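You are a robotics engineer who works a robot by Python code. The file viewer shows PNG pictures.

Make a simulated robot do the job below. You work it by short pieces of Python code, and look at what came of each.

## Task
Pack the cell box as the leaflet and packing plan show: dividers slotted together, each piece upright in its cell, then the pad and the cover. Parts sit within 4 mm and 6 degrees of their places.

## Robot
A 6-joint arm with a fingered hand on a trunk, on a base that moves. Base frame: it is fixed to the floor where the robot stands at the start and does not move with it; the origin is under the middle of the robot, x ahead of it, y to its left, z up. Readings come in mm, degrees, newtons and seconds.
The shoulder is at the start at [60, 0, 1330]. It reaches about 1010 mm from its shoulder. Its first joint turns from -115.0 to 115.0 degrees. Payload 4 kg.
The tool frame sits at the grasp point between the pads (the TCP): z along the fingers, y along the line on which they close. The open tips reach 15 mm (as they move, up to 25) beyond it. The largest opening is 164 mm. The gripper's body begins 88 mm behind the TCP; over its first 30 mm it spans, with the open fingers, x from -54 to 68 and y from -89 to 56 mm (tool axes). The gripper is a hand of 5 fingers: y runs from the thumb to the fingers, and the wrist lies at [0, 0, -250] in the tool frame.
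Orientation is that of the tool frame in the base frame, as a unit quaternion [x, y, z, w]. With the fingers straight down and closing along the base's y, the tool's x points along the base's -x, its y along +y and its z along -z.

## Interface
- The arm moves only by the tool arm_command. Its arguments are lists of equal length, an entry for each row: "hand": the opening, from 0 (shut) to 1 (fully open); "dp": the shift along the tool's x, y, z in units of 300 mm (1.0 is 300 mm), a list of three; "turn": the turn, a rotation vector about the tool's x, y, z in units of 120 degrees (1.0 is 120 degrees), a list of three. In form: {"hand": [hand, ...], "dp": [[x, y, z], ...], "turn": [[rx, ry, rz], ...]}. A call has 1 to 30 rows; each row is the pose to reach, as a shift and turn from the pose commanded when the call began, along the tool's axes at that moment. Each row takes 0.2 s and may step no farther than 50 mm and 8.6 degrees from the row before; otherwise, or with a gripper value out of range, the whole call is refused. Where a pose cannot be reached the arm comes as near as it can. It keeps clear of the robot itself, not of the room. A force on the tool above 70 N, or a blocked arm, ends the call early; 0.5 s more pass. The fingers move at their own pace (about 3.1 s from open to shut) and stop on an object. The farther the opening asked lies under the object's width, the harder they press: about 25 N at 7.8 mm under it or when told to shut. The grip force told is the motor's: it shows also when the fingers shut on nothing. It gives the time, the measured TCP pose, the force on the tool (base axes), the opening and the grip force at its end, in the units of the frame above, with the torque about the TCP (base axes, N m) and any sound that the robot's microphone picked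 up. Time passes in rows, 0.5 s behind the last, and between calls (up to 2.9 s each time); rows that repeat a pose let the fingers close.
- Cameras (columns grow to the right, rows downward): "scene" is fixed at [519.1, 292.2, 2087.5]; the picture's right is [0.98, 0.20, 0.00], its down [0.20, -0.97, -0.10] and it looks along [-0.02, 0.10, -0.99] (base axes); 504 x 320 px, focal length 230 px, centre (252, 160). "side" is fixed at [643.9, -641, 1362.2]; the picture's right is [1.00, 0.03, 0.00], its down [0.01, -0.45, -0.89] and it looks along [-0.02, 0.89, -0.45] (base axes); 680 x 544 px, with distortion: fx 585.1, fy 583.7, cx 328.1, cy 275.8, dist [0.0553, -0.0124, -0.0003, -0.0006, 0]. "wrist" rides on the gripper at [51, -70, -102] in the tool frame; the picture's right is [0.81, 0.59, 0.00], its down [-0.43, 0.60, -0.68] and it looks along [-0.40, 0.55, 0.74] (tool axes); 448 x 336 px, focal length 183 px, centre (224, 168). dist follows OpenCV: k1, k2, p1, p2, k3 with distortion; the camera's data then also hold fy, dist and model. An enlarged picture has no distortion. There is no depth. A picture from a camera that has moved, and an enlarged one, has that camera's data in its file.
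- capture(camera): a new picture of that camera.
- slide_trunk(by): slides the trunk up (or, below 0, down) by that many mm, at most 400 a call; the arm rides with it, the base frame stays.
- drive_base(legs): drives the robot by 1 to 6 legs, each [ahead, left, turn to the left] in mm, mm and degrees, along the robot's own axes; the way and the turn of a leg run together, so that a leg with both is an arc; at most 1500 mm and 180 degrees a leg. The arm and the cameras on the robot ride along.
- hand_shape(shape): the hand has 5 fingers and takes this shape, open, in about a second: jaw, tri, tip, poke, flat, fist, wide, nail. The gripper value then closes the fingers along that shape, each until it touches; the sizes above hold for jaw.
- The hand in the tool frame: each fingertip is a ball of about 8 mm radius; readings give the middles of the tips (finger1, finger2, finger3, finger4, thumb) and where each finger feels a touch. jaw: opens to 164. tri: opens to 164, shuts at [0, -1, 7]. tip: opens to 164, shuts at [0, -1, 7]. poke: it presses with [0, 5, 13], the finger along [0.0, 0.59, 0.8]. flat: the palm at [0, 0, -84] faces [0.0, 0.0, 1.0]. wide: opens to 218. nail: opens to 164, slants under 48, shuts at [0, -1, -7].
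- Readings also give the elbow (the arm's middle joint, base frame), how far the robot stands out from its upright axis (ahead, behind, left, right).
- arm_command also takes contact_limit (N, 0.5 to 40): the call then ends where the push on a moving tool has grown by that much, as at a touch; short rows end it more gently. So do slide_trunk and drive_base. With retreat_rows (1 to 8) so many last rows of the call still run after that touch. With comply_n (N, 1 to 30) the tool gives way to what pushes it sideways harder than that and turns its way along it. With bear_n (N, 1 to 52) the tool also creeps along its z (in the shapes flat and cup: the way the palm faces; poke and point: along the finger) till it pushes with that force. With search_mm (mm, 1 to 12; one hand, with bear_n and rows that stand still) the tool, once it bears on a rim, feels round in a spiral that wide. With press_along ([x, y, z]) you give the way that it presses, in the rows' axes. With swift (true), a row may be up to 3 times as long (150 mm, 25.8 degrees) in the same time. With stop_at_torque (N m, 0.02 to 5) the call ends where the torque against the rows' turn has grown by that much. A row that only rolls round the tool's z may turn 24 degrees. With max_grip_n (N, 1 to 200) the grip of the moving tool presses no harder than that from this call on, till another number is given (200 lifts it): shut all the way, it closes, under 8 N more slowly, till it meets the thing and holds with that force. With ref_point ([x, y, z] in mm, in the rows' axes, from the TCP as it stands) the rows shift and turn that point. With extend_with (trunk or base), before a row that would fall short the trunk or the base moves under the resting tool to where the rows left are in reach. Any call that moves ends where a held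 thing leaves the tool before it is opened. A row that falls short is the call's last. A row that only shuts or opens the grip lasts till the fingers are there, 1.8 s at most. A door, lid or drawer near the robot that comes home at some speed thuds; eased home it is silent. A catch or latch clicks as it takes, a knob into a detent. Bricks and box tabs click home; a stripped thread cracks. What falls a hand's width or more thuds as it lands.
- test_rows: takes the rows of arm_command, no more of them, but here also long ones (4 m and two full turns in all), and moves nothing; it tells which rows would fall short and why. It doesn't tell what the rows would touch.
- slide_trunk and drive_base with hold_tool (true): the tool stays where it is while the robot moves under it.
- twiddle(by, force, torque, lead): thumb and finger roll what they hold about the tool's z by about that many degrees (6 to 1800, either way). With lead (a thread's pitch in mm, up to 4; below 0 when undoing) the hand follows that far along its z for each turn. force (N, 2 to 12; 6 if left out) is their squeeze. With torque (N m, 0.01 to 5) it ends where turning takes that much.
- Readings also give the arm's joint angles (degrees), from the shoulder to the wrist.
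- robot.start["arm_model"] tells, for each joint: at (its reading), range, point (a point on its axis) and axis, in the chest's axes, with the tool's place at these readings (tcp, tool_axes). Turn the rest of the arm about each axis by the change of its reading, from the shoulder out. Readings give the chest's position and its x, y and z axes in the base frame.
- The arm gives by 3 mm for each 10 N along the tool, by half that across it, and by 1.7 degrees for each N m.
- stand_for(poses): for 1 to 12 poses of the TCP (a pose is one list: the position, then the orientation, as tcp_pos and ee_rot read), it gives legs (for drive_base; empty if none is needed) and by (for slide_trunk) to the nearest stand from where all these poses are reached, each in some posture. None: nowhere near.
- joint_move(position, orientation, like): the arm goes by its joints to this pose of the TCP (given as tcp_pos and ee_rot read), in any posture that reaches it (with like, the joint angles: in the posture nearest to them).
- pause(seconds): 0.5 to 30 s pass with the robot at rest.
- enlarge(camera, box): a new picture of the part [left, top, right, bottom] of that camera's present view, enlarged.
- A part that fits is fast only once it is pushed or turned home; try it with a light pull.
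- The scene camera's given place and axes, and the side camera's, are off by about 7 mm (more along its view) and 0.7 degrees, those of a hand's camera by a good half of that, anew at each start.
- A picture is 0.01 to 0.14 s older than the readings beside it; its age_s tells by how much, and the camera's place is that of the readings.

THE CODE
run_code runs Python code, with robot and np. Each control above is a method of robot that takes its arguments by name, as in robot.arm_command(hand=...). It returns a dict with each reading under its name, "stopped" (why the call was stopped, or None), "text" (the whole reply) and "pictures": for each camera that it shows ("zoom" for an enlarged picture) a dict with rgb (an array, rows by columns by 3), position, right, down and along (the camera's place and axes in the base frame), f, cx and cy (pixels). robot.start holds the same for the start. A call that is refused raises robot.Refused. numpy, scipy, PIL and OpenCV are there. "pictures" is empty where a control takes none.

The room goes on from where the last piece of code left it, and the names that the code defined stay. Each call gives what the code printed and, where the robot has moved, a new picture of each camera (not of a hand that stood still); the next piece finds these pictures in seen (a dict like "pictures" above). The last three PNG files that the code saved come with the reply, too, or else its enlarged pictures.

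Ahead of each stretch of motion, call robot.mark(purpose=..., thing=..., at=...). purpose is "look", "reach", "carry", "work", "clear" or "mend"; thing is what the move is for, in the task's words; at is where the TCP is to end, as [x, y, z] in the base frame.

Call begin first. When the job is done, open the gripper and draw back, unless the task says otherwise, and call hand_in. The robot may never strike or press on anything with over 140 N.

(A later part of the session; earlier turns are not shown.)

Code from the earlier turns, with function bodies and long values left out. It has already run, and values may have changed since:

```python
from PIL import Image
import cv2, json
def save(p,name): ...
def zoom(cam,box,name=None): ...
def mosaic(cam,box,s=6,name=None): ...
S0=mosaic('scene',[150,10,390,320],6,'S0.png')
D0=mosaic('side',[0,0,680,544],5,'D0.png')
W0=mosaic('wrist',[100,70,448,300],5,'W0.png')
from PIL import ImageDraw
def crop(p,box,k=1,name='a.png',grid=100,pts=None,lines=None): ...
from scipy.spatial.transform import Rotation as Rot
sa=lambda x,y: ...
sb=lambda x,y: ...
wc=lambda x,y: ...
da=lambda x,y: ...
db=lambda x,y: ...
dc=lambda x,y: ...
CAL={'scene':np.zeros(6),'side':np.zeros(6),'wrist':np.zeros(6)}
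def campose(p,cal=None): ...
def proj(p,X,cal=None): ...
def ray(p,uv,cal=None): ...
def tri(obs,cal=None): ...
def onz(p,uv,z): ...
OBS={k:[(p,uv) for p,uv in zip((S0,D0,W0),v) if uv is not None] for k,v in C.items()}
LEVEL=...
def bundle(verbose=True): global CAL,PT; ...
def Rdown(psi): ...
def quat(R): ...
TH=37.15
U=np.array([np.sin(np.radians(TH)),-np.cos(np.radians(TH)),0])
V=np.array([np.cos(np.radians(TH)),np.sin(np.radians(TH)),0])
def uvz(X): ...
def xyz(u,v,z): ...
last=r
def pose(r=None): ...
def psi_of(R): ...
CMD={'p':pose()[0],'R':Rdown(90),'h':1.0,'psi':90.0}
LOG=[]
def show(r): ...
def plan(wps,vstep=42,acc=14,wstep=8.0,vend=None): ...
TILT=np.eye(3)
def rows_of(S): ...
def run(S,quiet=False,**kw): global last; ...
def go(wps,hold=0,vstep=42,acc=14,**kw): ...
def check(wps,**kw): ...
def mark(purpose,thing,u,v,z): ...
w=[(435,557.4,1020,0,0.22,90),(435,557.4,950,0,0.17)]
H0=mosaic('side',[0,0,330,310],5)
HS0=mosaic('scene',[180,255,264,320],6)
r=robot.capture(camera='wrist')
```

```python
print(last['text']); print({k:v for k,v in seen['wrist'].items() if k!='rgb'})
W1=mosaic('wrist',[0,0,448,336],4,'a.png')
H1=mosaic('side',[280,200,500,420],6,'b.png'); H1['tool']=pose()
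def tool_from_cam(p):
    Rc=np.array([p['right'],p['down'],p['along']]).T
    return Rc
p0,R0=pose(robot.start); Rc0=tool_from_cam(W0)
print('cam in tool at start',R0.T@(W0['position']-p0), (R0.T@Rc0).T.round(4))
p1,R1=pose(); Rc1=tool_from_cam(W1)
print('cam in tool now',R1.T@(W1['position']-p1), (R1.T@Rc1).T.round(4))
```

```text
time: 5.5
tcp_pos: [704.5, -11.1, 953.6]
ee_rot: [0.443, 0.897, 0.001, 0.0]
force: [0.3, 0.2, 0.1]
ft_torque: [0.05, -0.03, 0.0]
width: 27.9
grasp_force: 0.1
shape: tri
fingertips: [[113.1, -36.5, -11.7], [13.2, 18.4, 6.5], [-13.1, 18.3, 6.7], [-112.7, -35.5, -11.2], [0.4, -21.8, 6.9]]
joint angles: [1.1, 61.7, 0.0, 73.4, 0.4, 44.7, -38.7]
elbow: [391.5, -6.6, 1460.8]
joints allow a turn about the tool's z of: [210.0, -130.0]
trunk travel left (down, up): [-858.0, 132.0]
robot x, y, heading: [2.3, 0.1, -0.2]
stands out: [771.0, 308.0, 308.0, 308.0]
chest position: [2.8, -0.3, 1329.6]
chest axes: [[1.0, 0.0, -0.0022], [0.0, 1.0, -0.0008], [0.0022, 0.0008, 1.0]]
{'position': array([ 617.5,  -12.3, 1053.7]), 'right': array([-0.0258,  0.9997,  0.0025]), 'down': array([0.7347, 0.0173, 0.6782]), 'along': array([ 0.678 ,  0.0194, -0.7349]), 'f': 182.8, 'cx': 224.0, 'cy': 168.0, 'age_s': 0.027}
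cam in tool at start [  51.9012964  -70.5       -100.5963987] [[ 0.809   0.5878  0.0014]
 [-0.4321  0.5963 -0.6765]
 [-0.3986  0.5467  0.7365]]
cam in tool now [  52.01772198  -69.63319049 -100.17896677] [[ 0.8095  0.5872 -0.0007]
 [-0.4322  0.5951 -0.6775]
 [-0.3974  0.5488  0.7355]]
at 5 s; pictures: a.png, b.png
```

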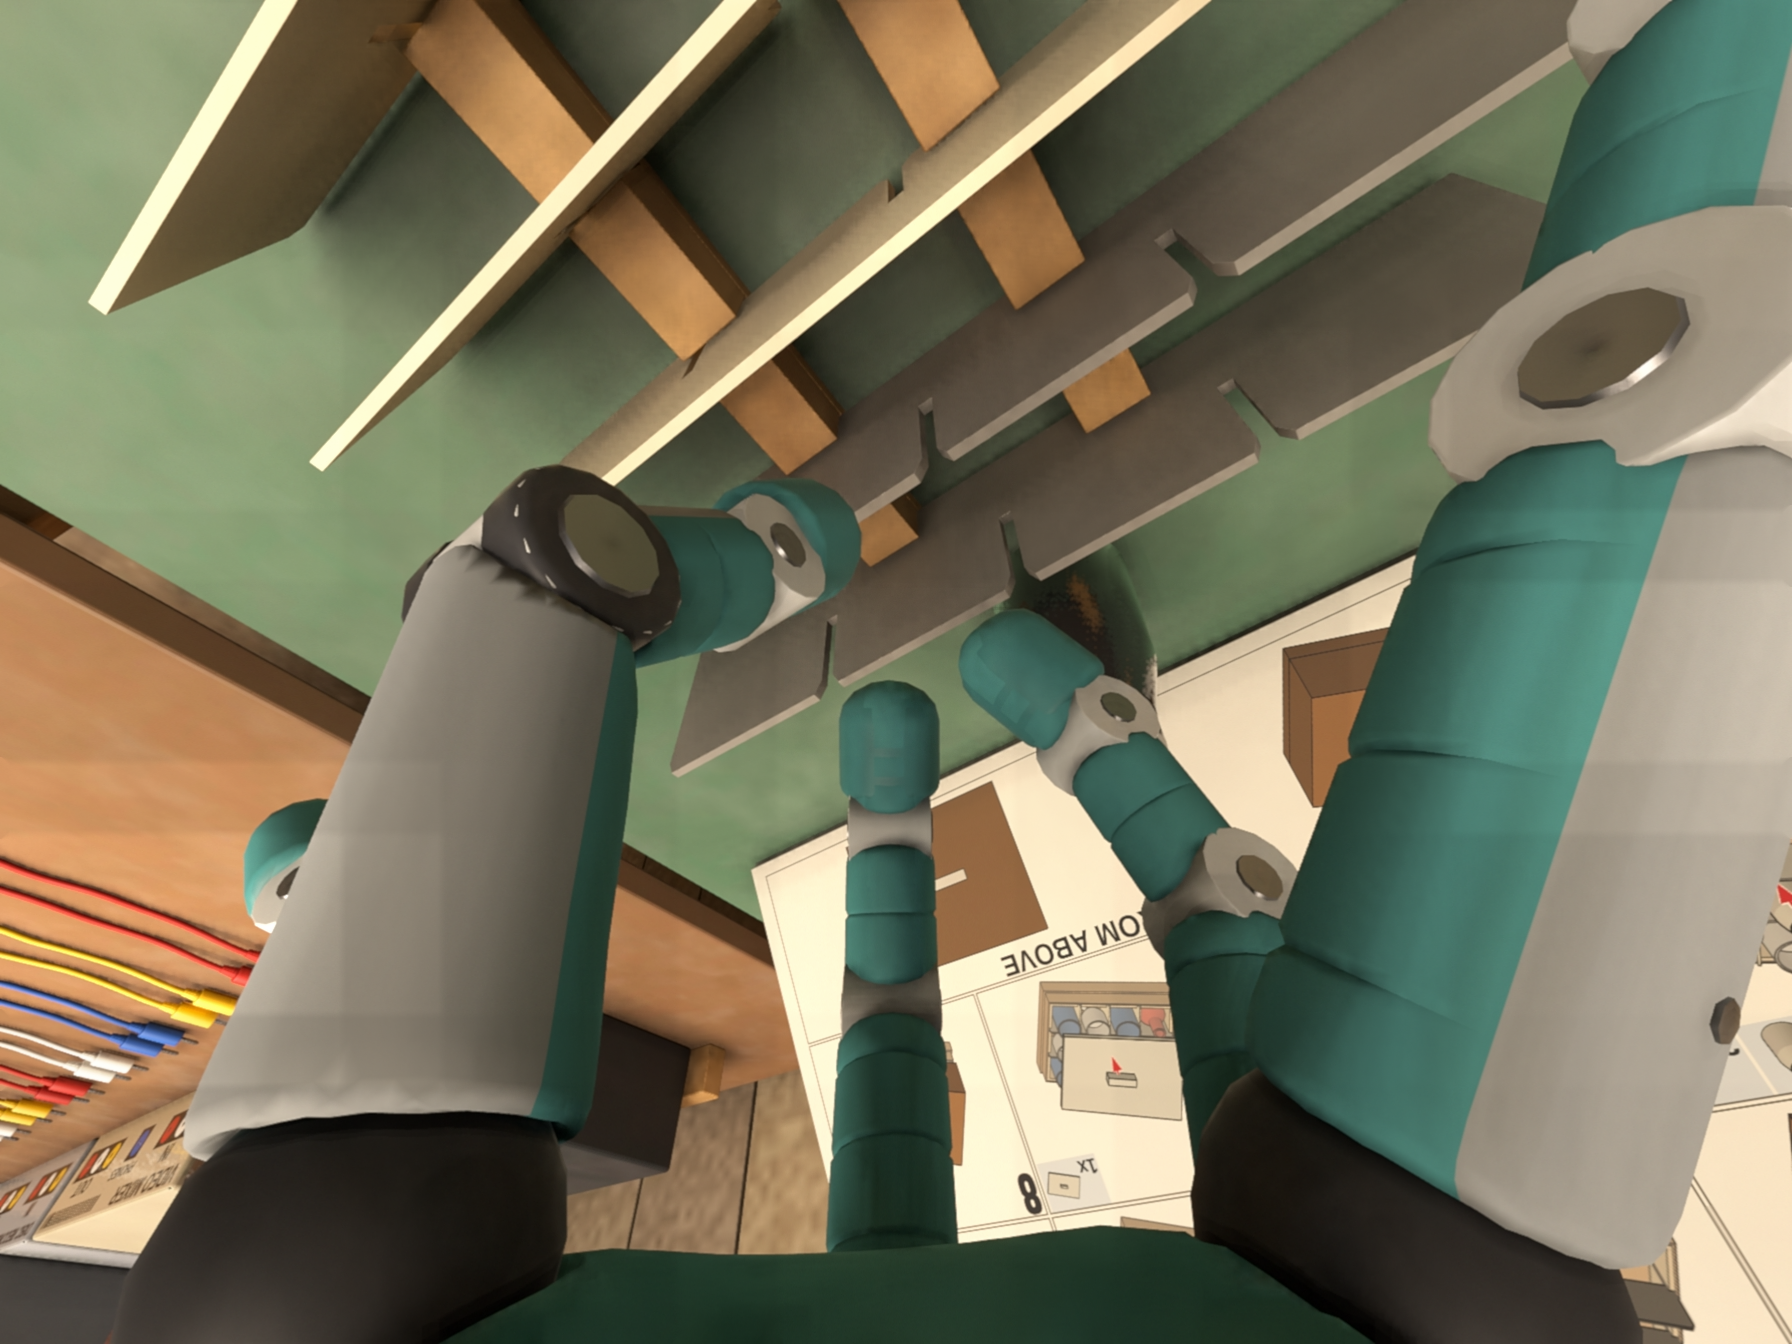

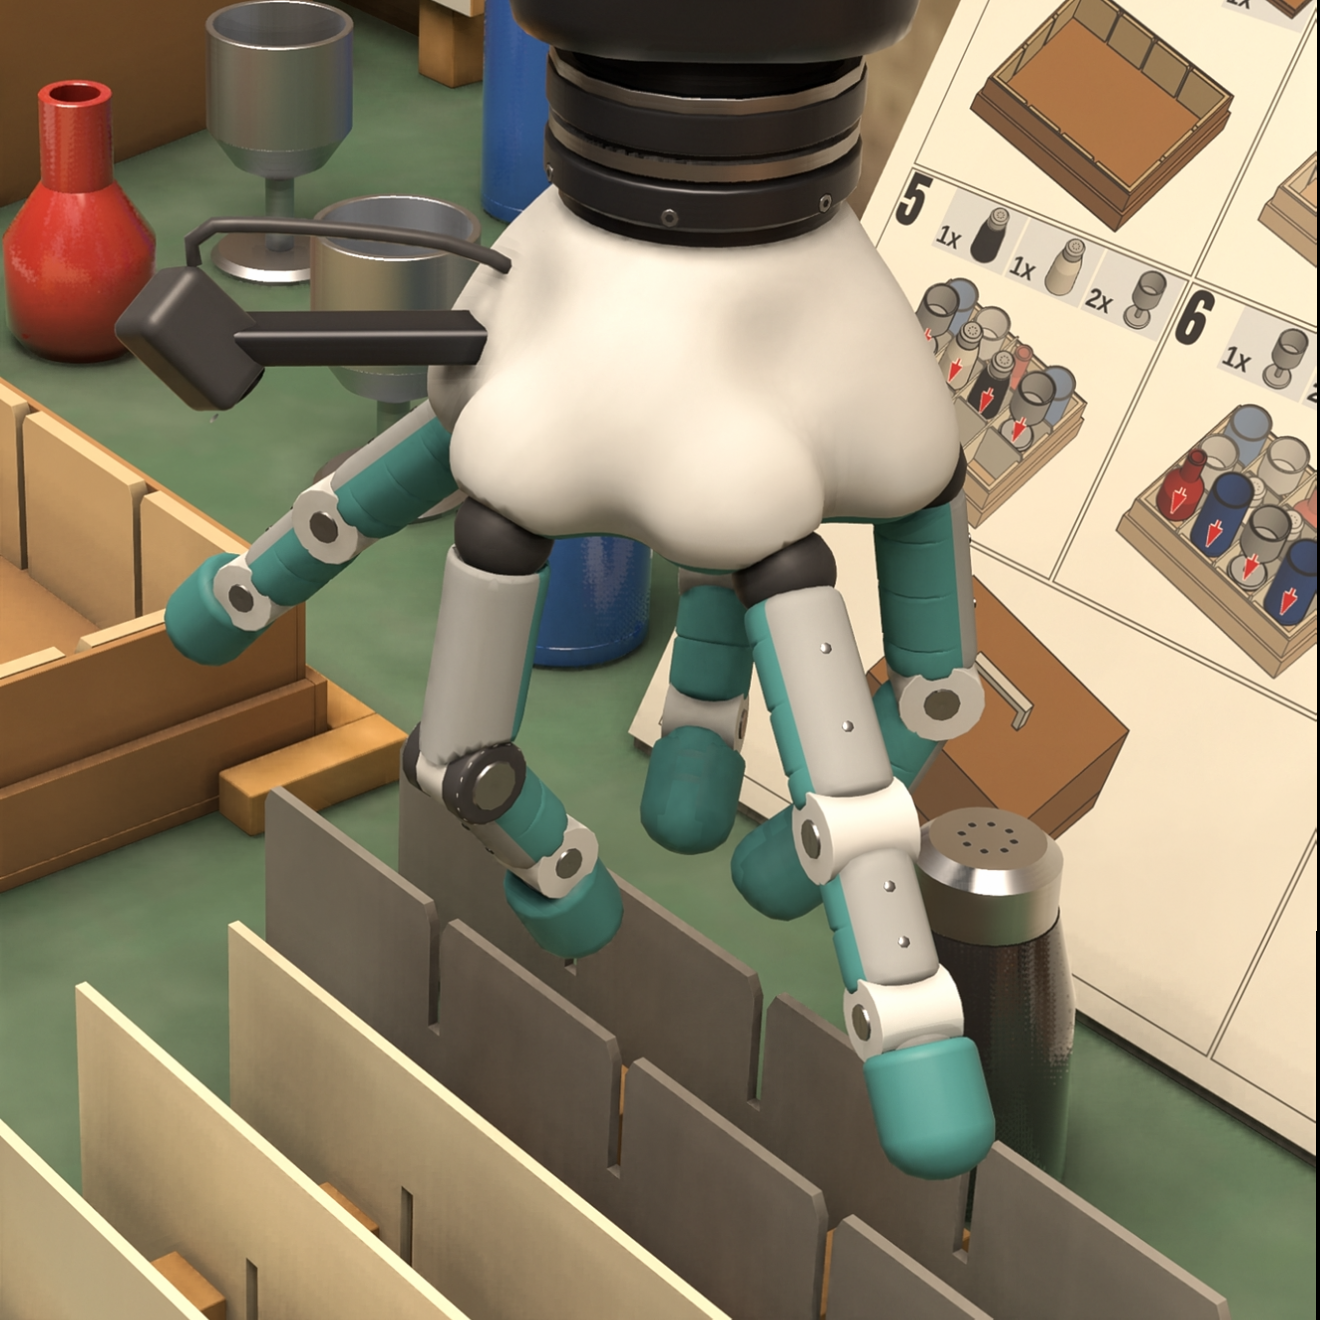

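```python
OBS['t1R'].append((W1,(98,307))); OBS['t2R'].append((W1,(318,465))); OBS['g2R'].append((W1,(677,773)))
new={'g1a':(db(557,251),(1231,269),wc(764,742)),'g1b':(db(578,268),(1192,299),wc(736,736)),'g1c':(db(710,365),(949,456),wc(544,696)),'g1d':(db(733,383),(921,478),wc(513,690)),
'g2a':(db(672,203),(1290,435),wc(730,833)),'g2b':(db(694,219),(1256,458),wc(703,828)),'g2c':(db(827,311),(1035,577),wc(522,793)),'g2d':(db(850,329),(1009,596),wc(492,788)),'g2e':(db(1002,432),(841,683),wc(301,749)),'g2f':(db(1027,452),(820,696),wc(270,743))}
for k,v in new.items(): OBS[k]=[(D0,v[0]),(W1,v[1]),(W0,v[2])]
LEVEL[2]+=list(new)
bundle(False)
for c in CAL: print(c,CAL[c].round(2))
for k in PT:
    if k[0] in 'gtb' : print(k,uvz(PT[k]).round(1),[float(np.linalg.norm(proj(p,PT[k])-uv).round(1)) for p,uv in OBS[k]])
crop(W1,[650,200,1350,800],2,'a.png',pts=[proj(W1,PT[k]) for k in PT])
def tipsW(r):
    p,R=pose(r); return p+np.array(r['fingertips'])@R.T
def circle(p,X,rad):
    o,R=campose(p); d=X-o; d/=np.linalg.norm(d); a=np.cross(d,[0,0,1.01]+np.array([.01,.02,0])); a/=np.linalg.norm(a); b=np.cross(d,a)
    t=np.linspace(0,2*np.pi,40); return proj(p,X+rad*(np.outer(np.cos(t),a)+np.outer(np.sin(t),b)))
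crop(H1,[100,500,1100,1250],1.2,'b.png',lines=[circle(H1,X,8) for X in tipsW(last)])
crop(W1,[200,400,1200,1000],1.2,'c.png',lines=[circle(W1,X,8) for X in tipsW(last)[1:]])
```

```text
scene [  1.61   1.57 -17.62   0.58  -0.34   0.1 ]
side [ 1.64 -0.86  4.66  0.07 -0.29 -0.03]
wrist [-0.17 -0.75  0.94 -0.61  0.22  0.4 ]
boxFR [190.2 425.7 884.7] [0.4, 2.5, 3.9]
boxBR [191.7 636.5 884.6] [2.0, 0.4, 1.7]
boxBL [-88.4 634.  884.4] [2.5, 1.1]
t1L [332.3 430.9 895.3] [0.4, 0.4, 0.4]
t1R [537.6 430.9 895.4] [0.6, 0.2, 0.1, 0.1]
t2L [332.3 473.1 895.2] [0.3, 0.3, 0.4]
t2R [537.5 473.2 895.3] [0.2, 0.3, 0.3, 0.2]
t3L [332.3 515.2 895.3] [0.5, 0.3, 0.2]
t3R [537.5 515.2 895.3] [0.2, 0.2, 0.3]
g1R [556.1 557.7 895.1] [0.5, 0.2, 0.2]
g1L [289.5 557.4 895. ] [0.4, 0.5, 0.5]
g2R [555.8 600.1 895.1] [0.5, 0.3, 1.0, 0.3]
g2L [289.5 599.7 895. ] [0.3, 0.5, 0.5]
br1 [213.5 402.5 836.3] [0.7, 0.9, 1.0]
br2 [212.7 457.8 836.5] [0.1, 0.4, 0.7]
br3 [157.4 401.9 836.5] [0.4, 0.5, 1.2]
br4 [212.1 658.5 836.5] [0.3, 0.3]
br5 [212.7 602.5 836.5] [0.2, 0.1, 0.2]
tabFL [-598.1  359.8  822.3] [0.0, 0.0]
gobA [ 64.3 763.5 917.8] [0.5, 0.3, 1.2]
tumA [170.  749.6 917.4] [0.4, 0.4, 0.7]
tumC [-96.4 962.3 917.4] [0.1, 0.4, 0.7]
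gobB [ 47.3 898.7 917.9] [0.6, 0.3, 0.5]
gobC [-115.3  845.3  917.9] [0.2, 0.2]
g1a [352.3 557.  895.3] [1.4, 0.6, 1.2]
g1b [360.5 558.  894.8] [1.9, 0.6, 0.5]
g1c [418.3 557.6 895.2] [0.8, 0.6, 0.3]
g1d [427.  558.4 894.7] [1.1, 0.7, 0.5]
g2a [352.6 599.  895.4] [2.3, 0.9, 1.2]
g2b [360.8 600.2 894.9] [1.1, 0.3, 0.2]
g2c [418.4 599.6 895.4] [0.7, 1.0, 0.9]
g2d [427.1 600.4 895. ] [2.5, 2.5, 0.3]
g2e [484.3 600.  895.2] [1.0, 0.4, 0.4]
g2f [493.2 600.2 894.9] [1.0, 1.1, 0.5]
at 5 s; pictures: a.png, b.png, c.png
```

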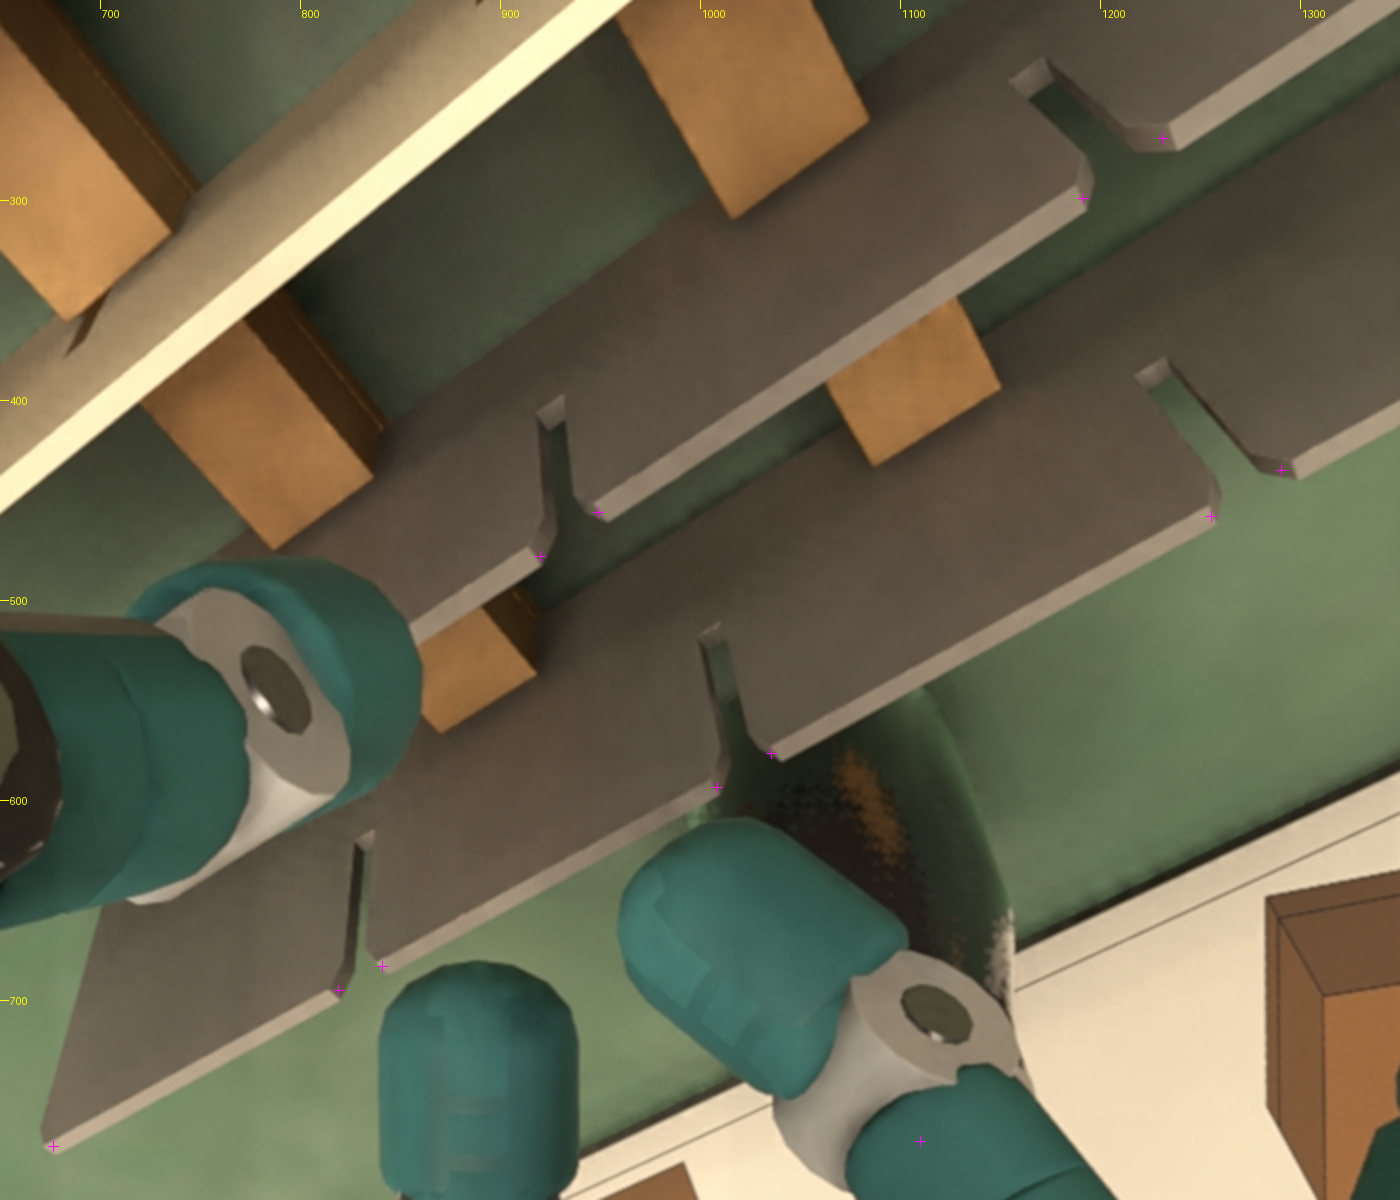

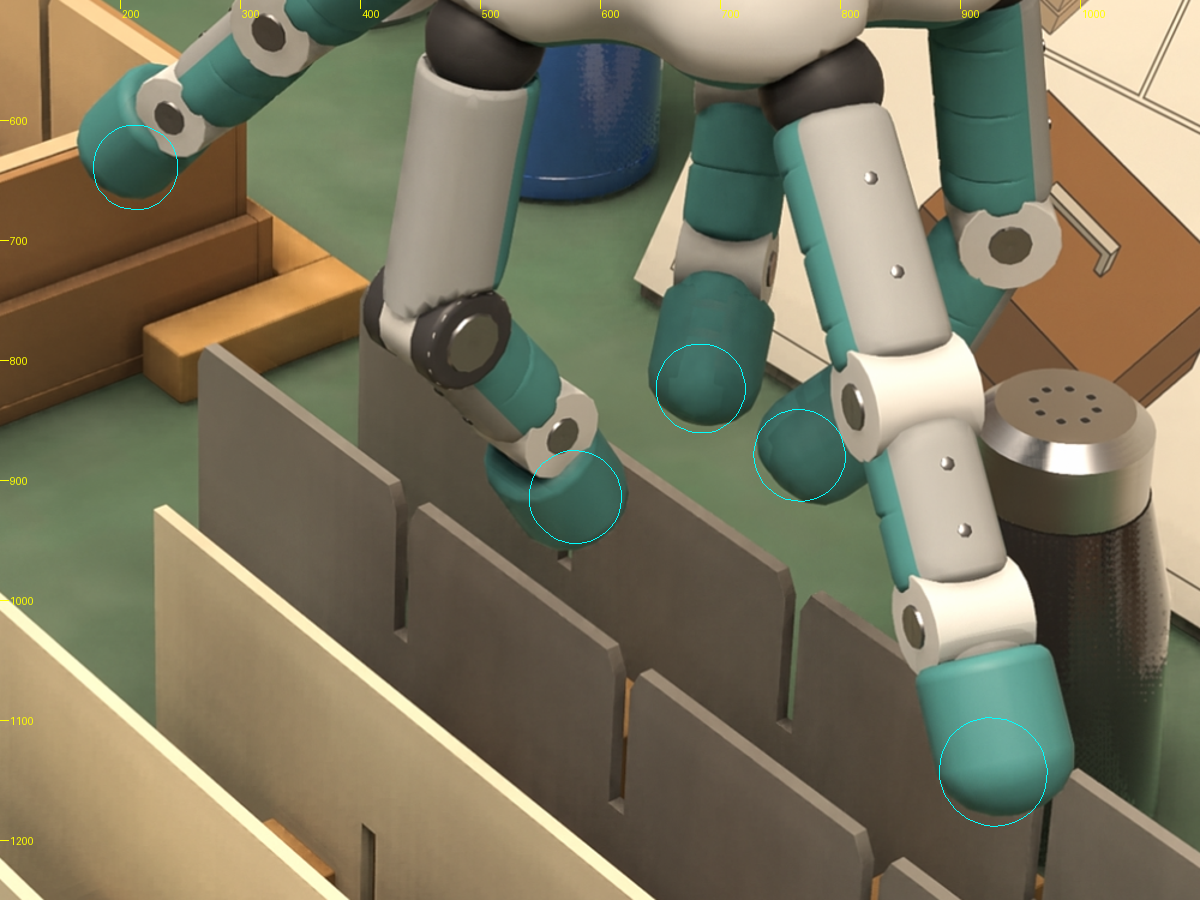

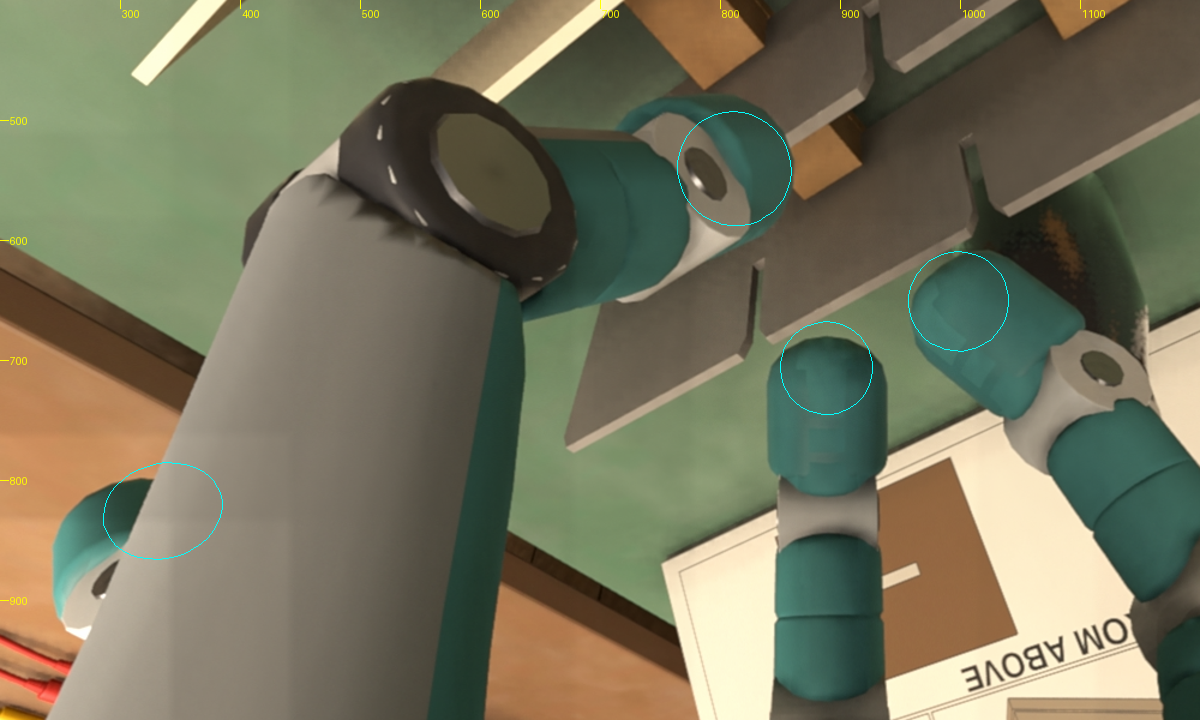

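```python
def rect(p,origin,e1,e2,w,h,res=6,name=None,grid=10,lab=(0,0)):
    # origin (u,v,z) of top-left; e1 right, e2 down in uvz; res px/mm
    xs=(np.arange(int(w*res))+.5)/res; ys=(np.arange(int(h*res))+.5)/res
    G=np.array(origin)[None,None]+xs[None,:,None]*np.array(e1)+ys[:,None,None]*np.array(e2)
    X=G[...,0:1]*U+G[...,1:2]*V+G[...,2:3]*np.array([0,0,1.])
    q=(proj(p,X)-0.5).astype(np.float32)
    im=cv2.remap(p['rgb'],q[...,0],q[...,1],cv2.INTER_CUBIC)
    if name is None: return im
    im=Image.fromarray(im); d=ImageDraw.Draw(im)
    i1=int(np.argmax(np.abs(e1))); i2=int(np.argmax(np.abs(e2)))
    for ax,(i,e,L) in enumerate(((i1,e1,w),(i2,e2,h))):
        a,b=origin[i],origin[i]+e[i]*L
        for t in np.arange(np.ceil(min(a,b)/grid)*grid,max(a,b),grid):
            s=(t-a)/e[i]*res
            if ax==0: d.line([(s,0),(s,6)],fill=(255,255,0)); d.text((s+2,6),'%d'%t,fill=(255,255,0))
            else: d.line([(0,s),(6,s)],fill=(255,255,0)); d.text((8,s-5),'%d'%t,fill=(255,255,0))
    if name is True: return im
    im.save(name)
B1=mosaic('side',[130,235,350,385],6)
rect(B1,(-100,645,884.6),(1,0,0),(0,-1,0),305,235,5,'a.png')
rect(S0,(-100,645,884.6),(1,0,0),(0,-1,0),305,235,5,'b.png')
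rect(D0,(280,555.7,905),(1,0,0),(0,0,-1),290,90,5,'c.png')
print(uvz(onz(W1,(310,459),895.3)),uvz(onz(W1,(325,471),895.3)),uvz(onz(W1,(89,301),895.3)),uvz(onz(W1,(107,314),895.3)))
```

```text
[537.45848019 471.43528831 895.3       ] [537.7497677  474.94889774 895.3       ] [537.92189287 429.38298149 895.3       ] [537.91811582 432.37457245 895.3       ]
at 5 s; pictures: a.png, b.png, c.png
```

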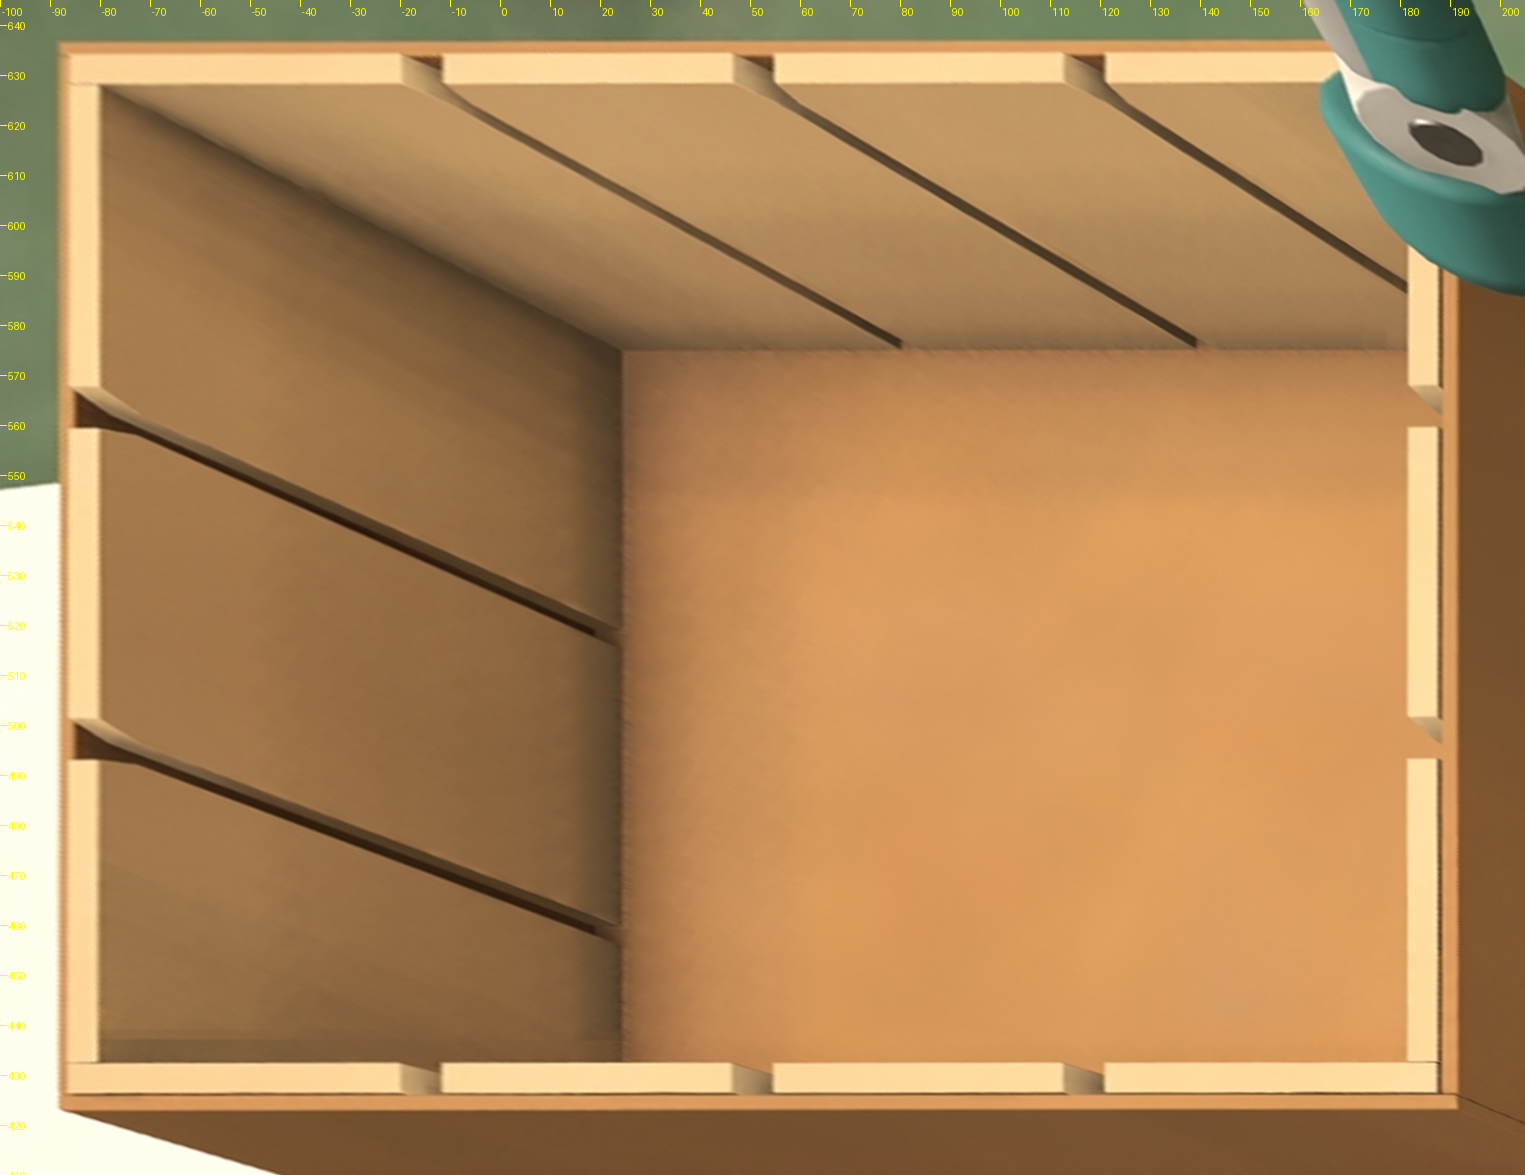

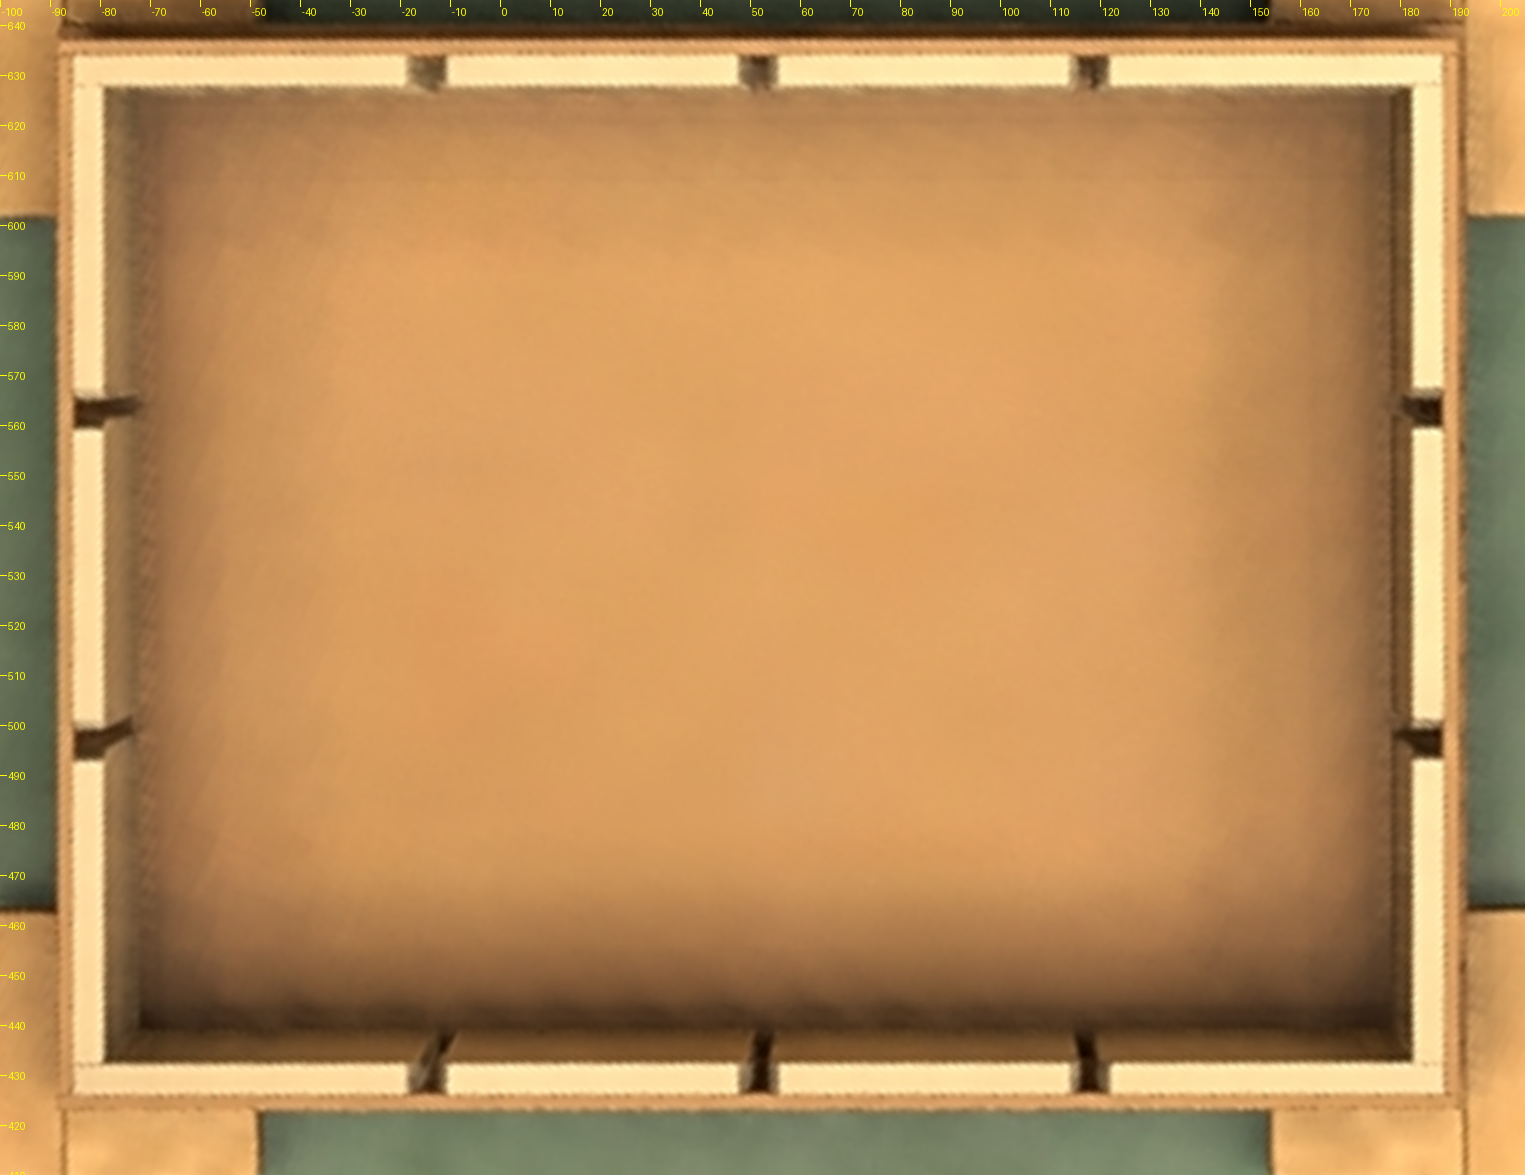

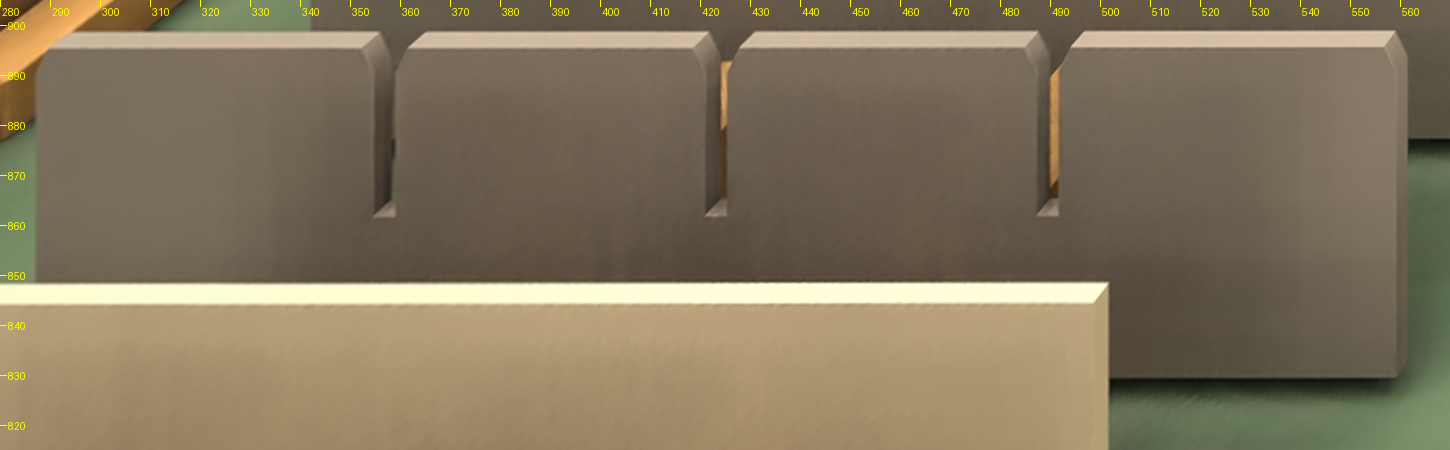

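```python
ra=lambda p,x,y: proj(p,xyz(-100+x/5,645-y/5,884.6))
sl={'sB1':((421.5,68.5),(427,70)),'sB2':((753,68.5),(758,70)),'sB3':((1084,68.5),(1089.5,70)),'sF1':((420.5,1078),(427,1078.5)),'sF2':((752.5,1078),(758,1078.5)),'sF3':((1083.5,1078),(1089.5,1078.5)),
'sL2':((84,407),(88.5,409)),'sL1':((84,739),(88.5,740)),'sR2':((1423,406),(1427.5,408)),'sR1':((1423,737.5),(1427.5,739))}
for k,v in sl.items(): OBS[k]=[(B1,ra(B1,*v[0])),(S0,ra(S0,*v[1]))]
for k in ('boxFR','boxBR','boxBL'): OBS.pop(k)
LEVEL[0]=list(sl)
OBS['sF3'].append((W0,wc(1690,576))); OBS['sR1'].append((W0,wc(1353,692))); OBS['sR2'].append((W0,wc(1254,835)))
bundle(False)
for c in CAL: print(c,CAL[c].round(2))
for k in list(sl)+['g1L','g1R','t3L','t3R']: print(k,uvz(PT[k]).round(1),[float(np.linalg.norm(proj(p,PT[k])-uv).round(1)) for p,uv in OBS[k]])
def sync():
    p,R=pose(); ps=CMD['psi']+(psi_of(R)-CMD['psi']+180)%360-180
    CMD.update(p=p,R=Rdown(ps),psi=ps)
sync()
g=(uvz(PT['g1L'])+uvz(PT['g1R']))/2; print(g)
mark('reach','grey divider',g[0]+12,g[1]+1,889)
r=go([(g[0]+12,g[1]+1,925,0,0.17,15),(g[0]+12,g[1]+1,889,0,0.17)],vstep=25,acc=10)
```

```text
scene [  1.78   0.81 -18.02   0.56  -0.35   0.1 ]
side [ 2.01 -1.12  4.87  0.05 -0.31 -0.  ]
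wrist [ 0.04 -0.88  1.01 -0.61  0.21  0.36]
sB1 [-15.  630.8 884.9] [0.1, 0.2]
sB2 [ 51.3 630.8 884.9] [0.1, 0.2]
sB3 [117.5 630.8 884.9] [0.1, 0.3]
sF1 [-15.2 429.1 885. ] [0.1, 0.3]
sF2 [ 51.1 429.2 885. ] [0.1, 0.2]
sF3 [117.1 429.3 885. ] [0.5, 0.6, 2.7]
sL2 [-82.5 563.2 884.9] [0.1, 0.2]
sL1 [-82.6 496.9 884.9] [0.1, 0.1]
sR2 [185.3 563.4 885. ] [0.3, 0.1, 0.7]
sR1 [185.3 497.2 885. ] [0.3, 0.1, 0.8]
g1L [289.3 557.5 894.8] [0.4, 0.6, 0.6]
g1R [555.9 557.8 895. ] [0.6, 0.3, 0.1]
t3L [332.1 515.2 895.2] [0.6, 0.4, 0.3]
t3R [537.4 515.3 895.3] [0.2, 0.2, 0.3]
[422.61373254 557.64325683 894.88332848]
t 6.9 uvz [434.2 559.4 887.2] psi-TH -0.13 tilt(u,v) [-0.05  0.1 ] | cmd [434.6 558.6 889. ] 0.0 | F(uvz) [-0.6  0.1 -0.4] T [-0.   -0.02 -0.01] w 27.9 g 0.0 stop None
    fingertips: [[113.1, -36.5, -11.7], [13.2, 18.4, 6.5], [-13.1, 18.3, 6.7], [-112.7, -35.5, -11.2], [0.4, -21.8, 6.9]]
    joint angles: [0.9, 70.4, 0.0, 67.4, 0.3, 42.0, -38.0]
    joints allow a turn about the tool's z of: [210.0, -130.0]
    trunk travel left (down, up): [-858.0, 132.0]
at 7 s; pictures: scene, wrist, side
```

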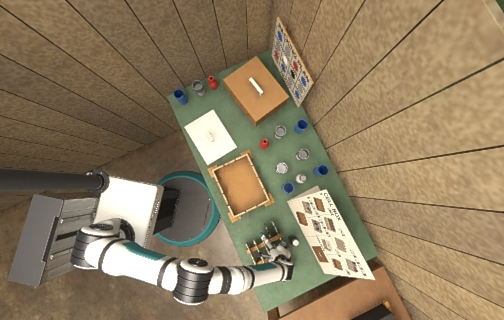

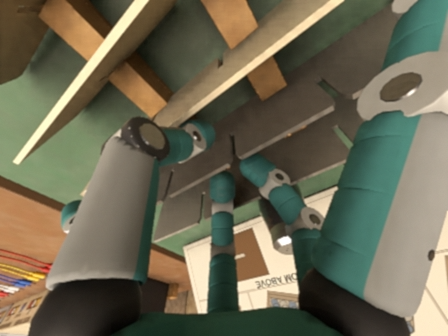

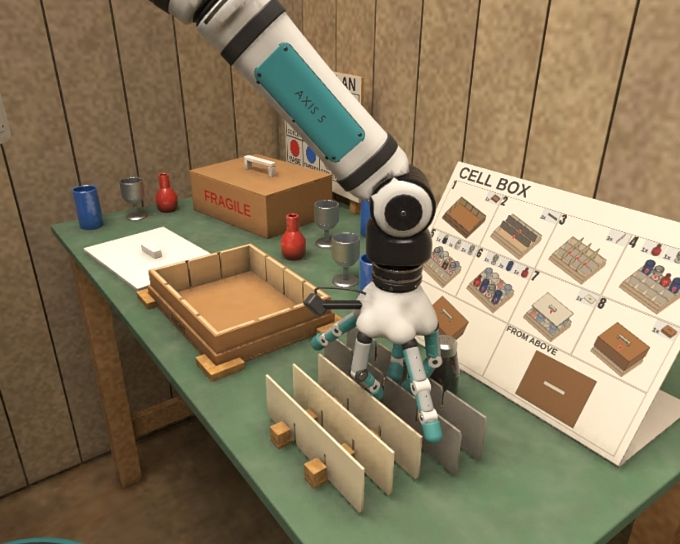

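```python
CT=[]
def camtool():
    c=robot.capture(camera='wrist')['pictures']['wrist']; p,R=pose(); Rc=tool_from_cam(c)
    CT.append((R.T@(c['position']-p),R.T@Rc)); print('cam in tool',CT[-1][0].round(1), np.degrees(Rot.from_matrix(CT[-1][1]@(R0.T@Rc0).T).as_rotvec()).round(2)); return c
camtool()
H2=mosaic('side',[300,310,480,470],6); H2['tool']=pose()
crop(H2,[0,0,1080,960],1,'a.png',lines=[circle(H2,X,8) for X in tipsW(last)])
```

```text
cam in tool [ 50.9 -70.7 -99.1] [-0.2   0.13  0.14]
at 7 s; pictures: a.png
```

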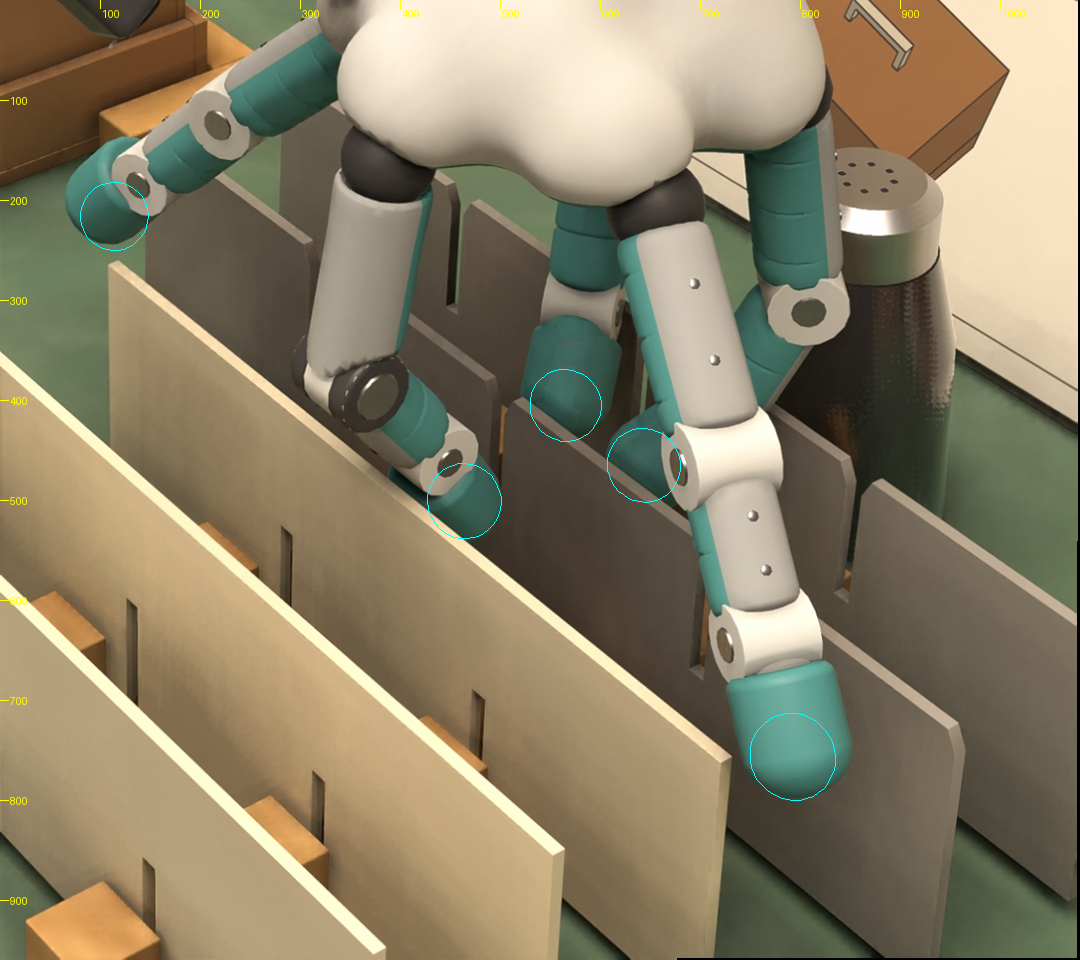

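```python
def grip(h,n=1,**kw):
    s=np.r_[CMD['p'],CMD['psi'],h]
    return run([s]*n,**kw)
r=grip(0.0,2,max_grip_n=18)
camtool()
H3=mosaic('side',[300,310,480,470],6); H3['tool']=pose()
crop(H3,[0,0,1080,960],1,'a.png',lines=[circle(H3,X,8) for X in tipsW(last)])
W3=mosaic('wrist',[130,70,360,260],4,'b.png')
```

```text
t 9.0 uvz [434.1 559.5 887.4] psi-TH -0.13 tilt(u,v) [0.   0.26] | cmd [434.6 558.6 889. ] 0.0 | F(uvz) [-0.3  0.2  0. ] T [-0.03  0.01 -0.01] w 0.1 g 17.9 stop None
    mean force: [0.13, 0.04, 0.27]
    fingertips: [[100.9, -33.6, -1.3], [5.8, 7.1, 7.2], [-5.7, 7.4, 6.7], [-100.4, -32.7, -1.5], [-0.4, -5.2, 6.4]]
    touch: [-, [4.1, 4.4, 7.7], [-4.2, 3.8, 7.3], -, [-0.3, -1.0, 6.1]]
    joint angles: [0.9, 70.4, 0.0, 67.5, 0.3, 41.9, -38.0]
    joints allow a turn about the tool's z of: [210.0, -130.0]
    trunk travel left (down, up): [-858.0, 132.0]
cam in tool [ 50.9 -70.5 -99.2] [-0.09  0.15  0.15]
at 9 s; pictures: scene, wrist, side, a.png, b.png
```

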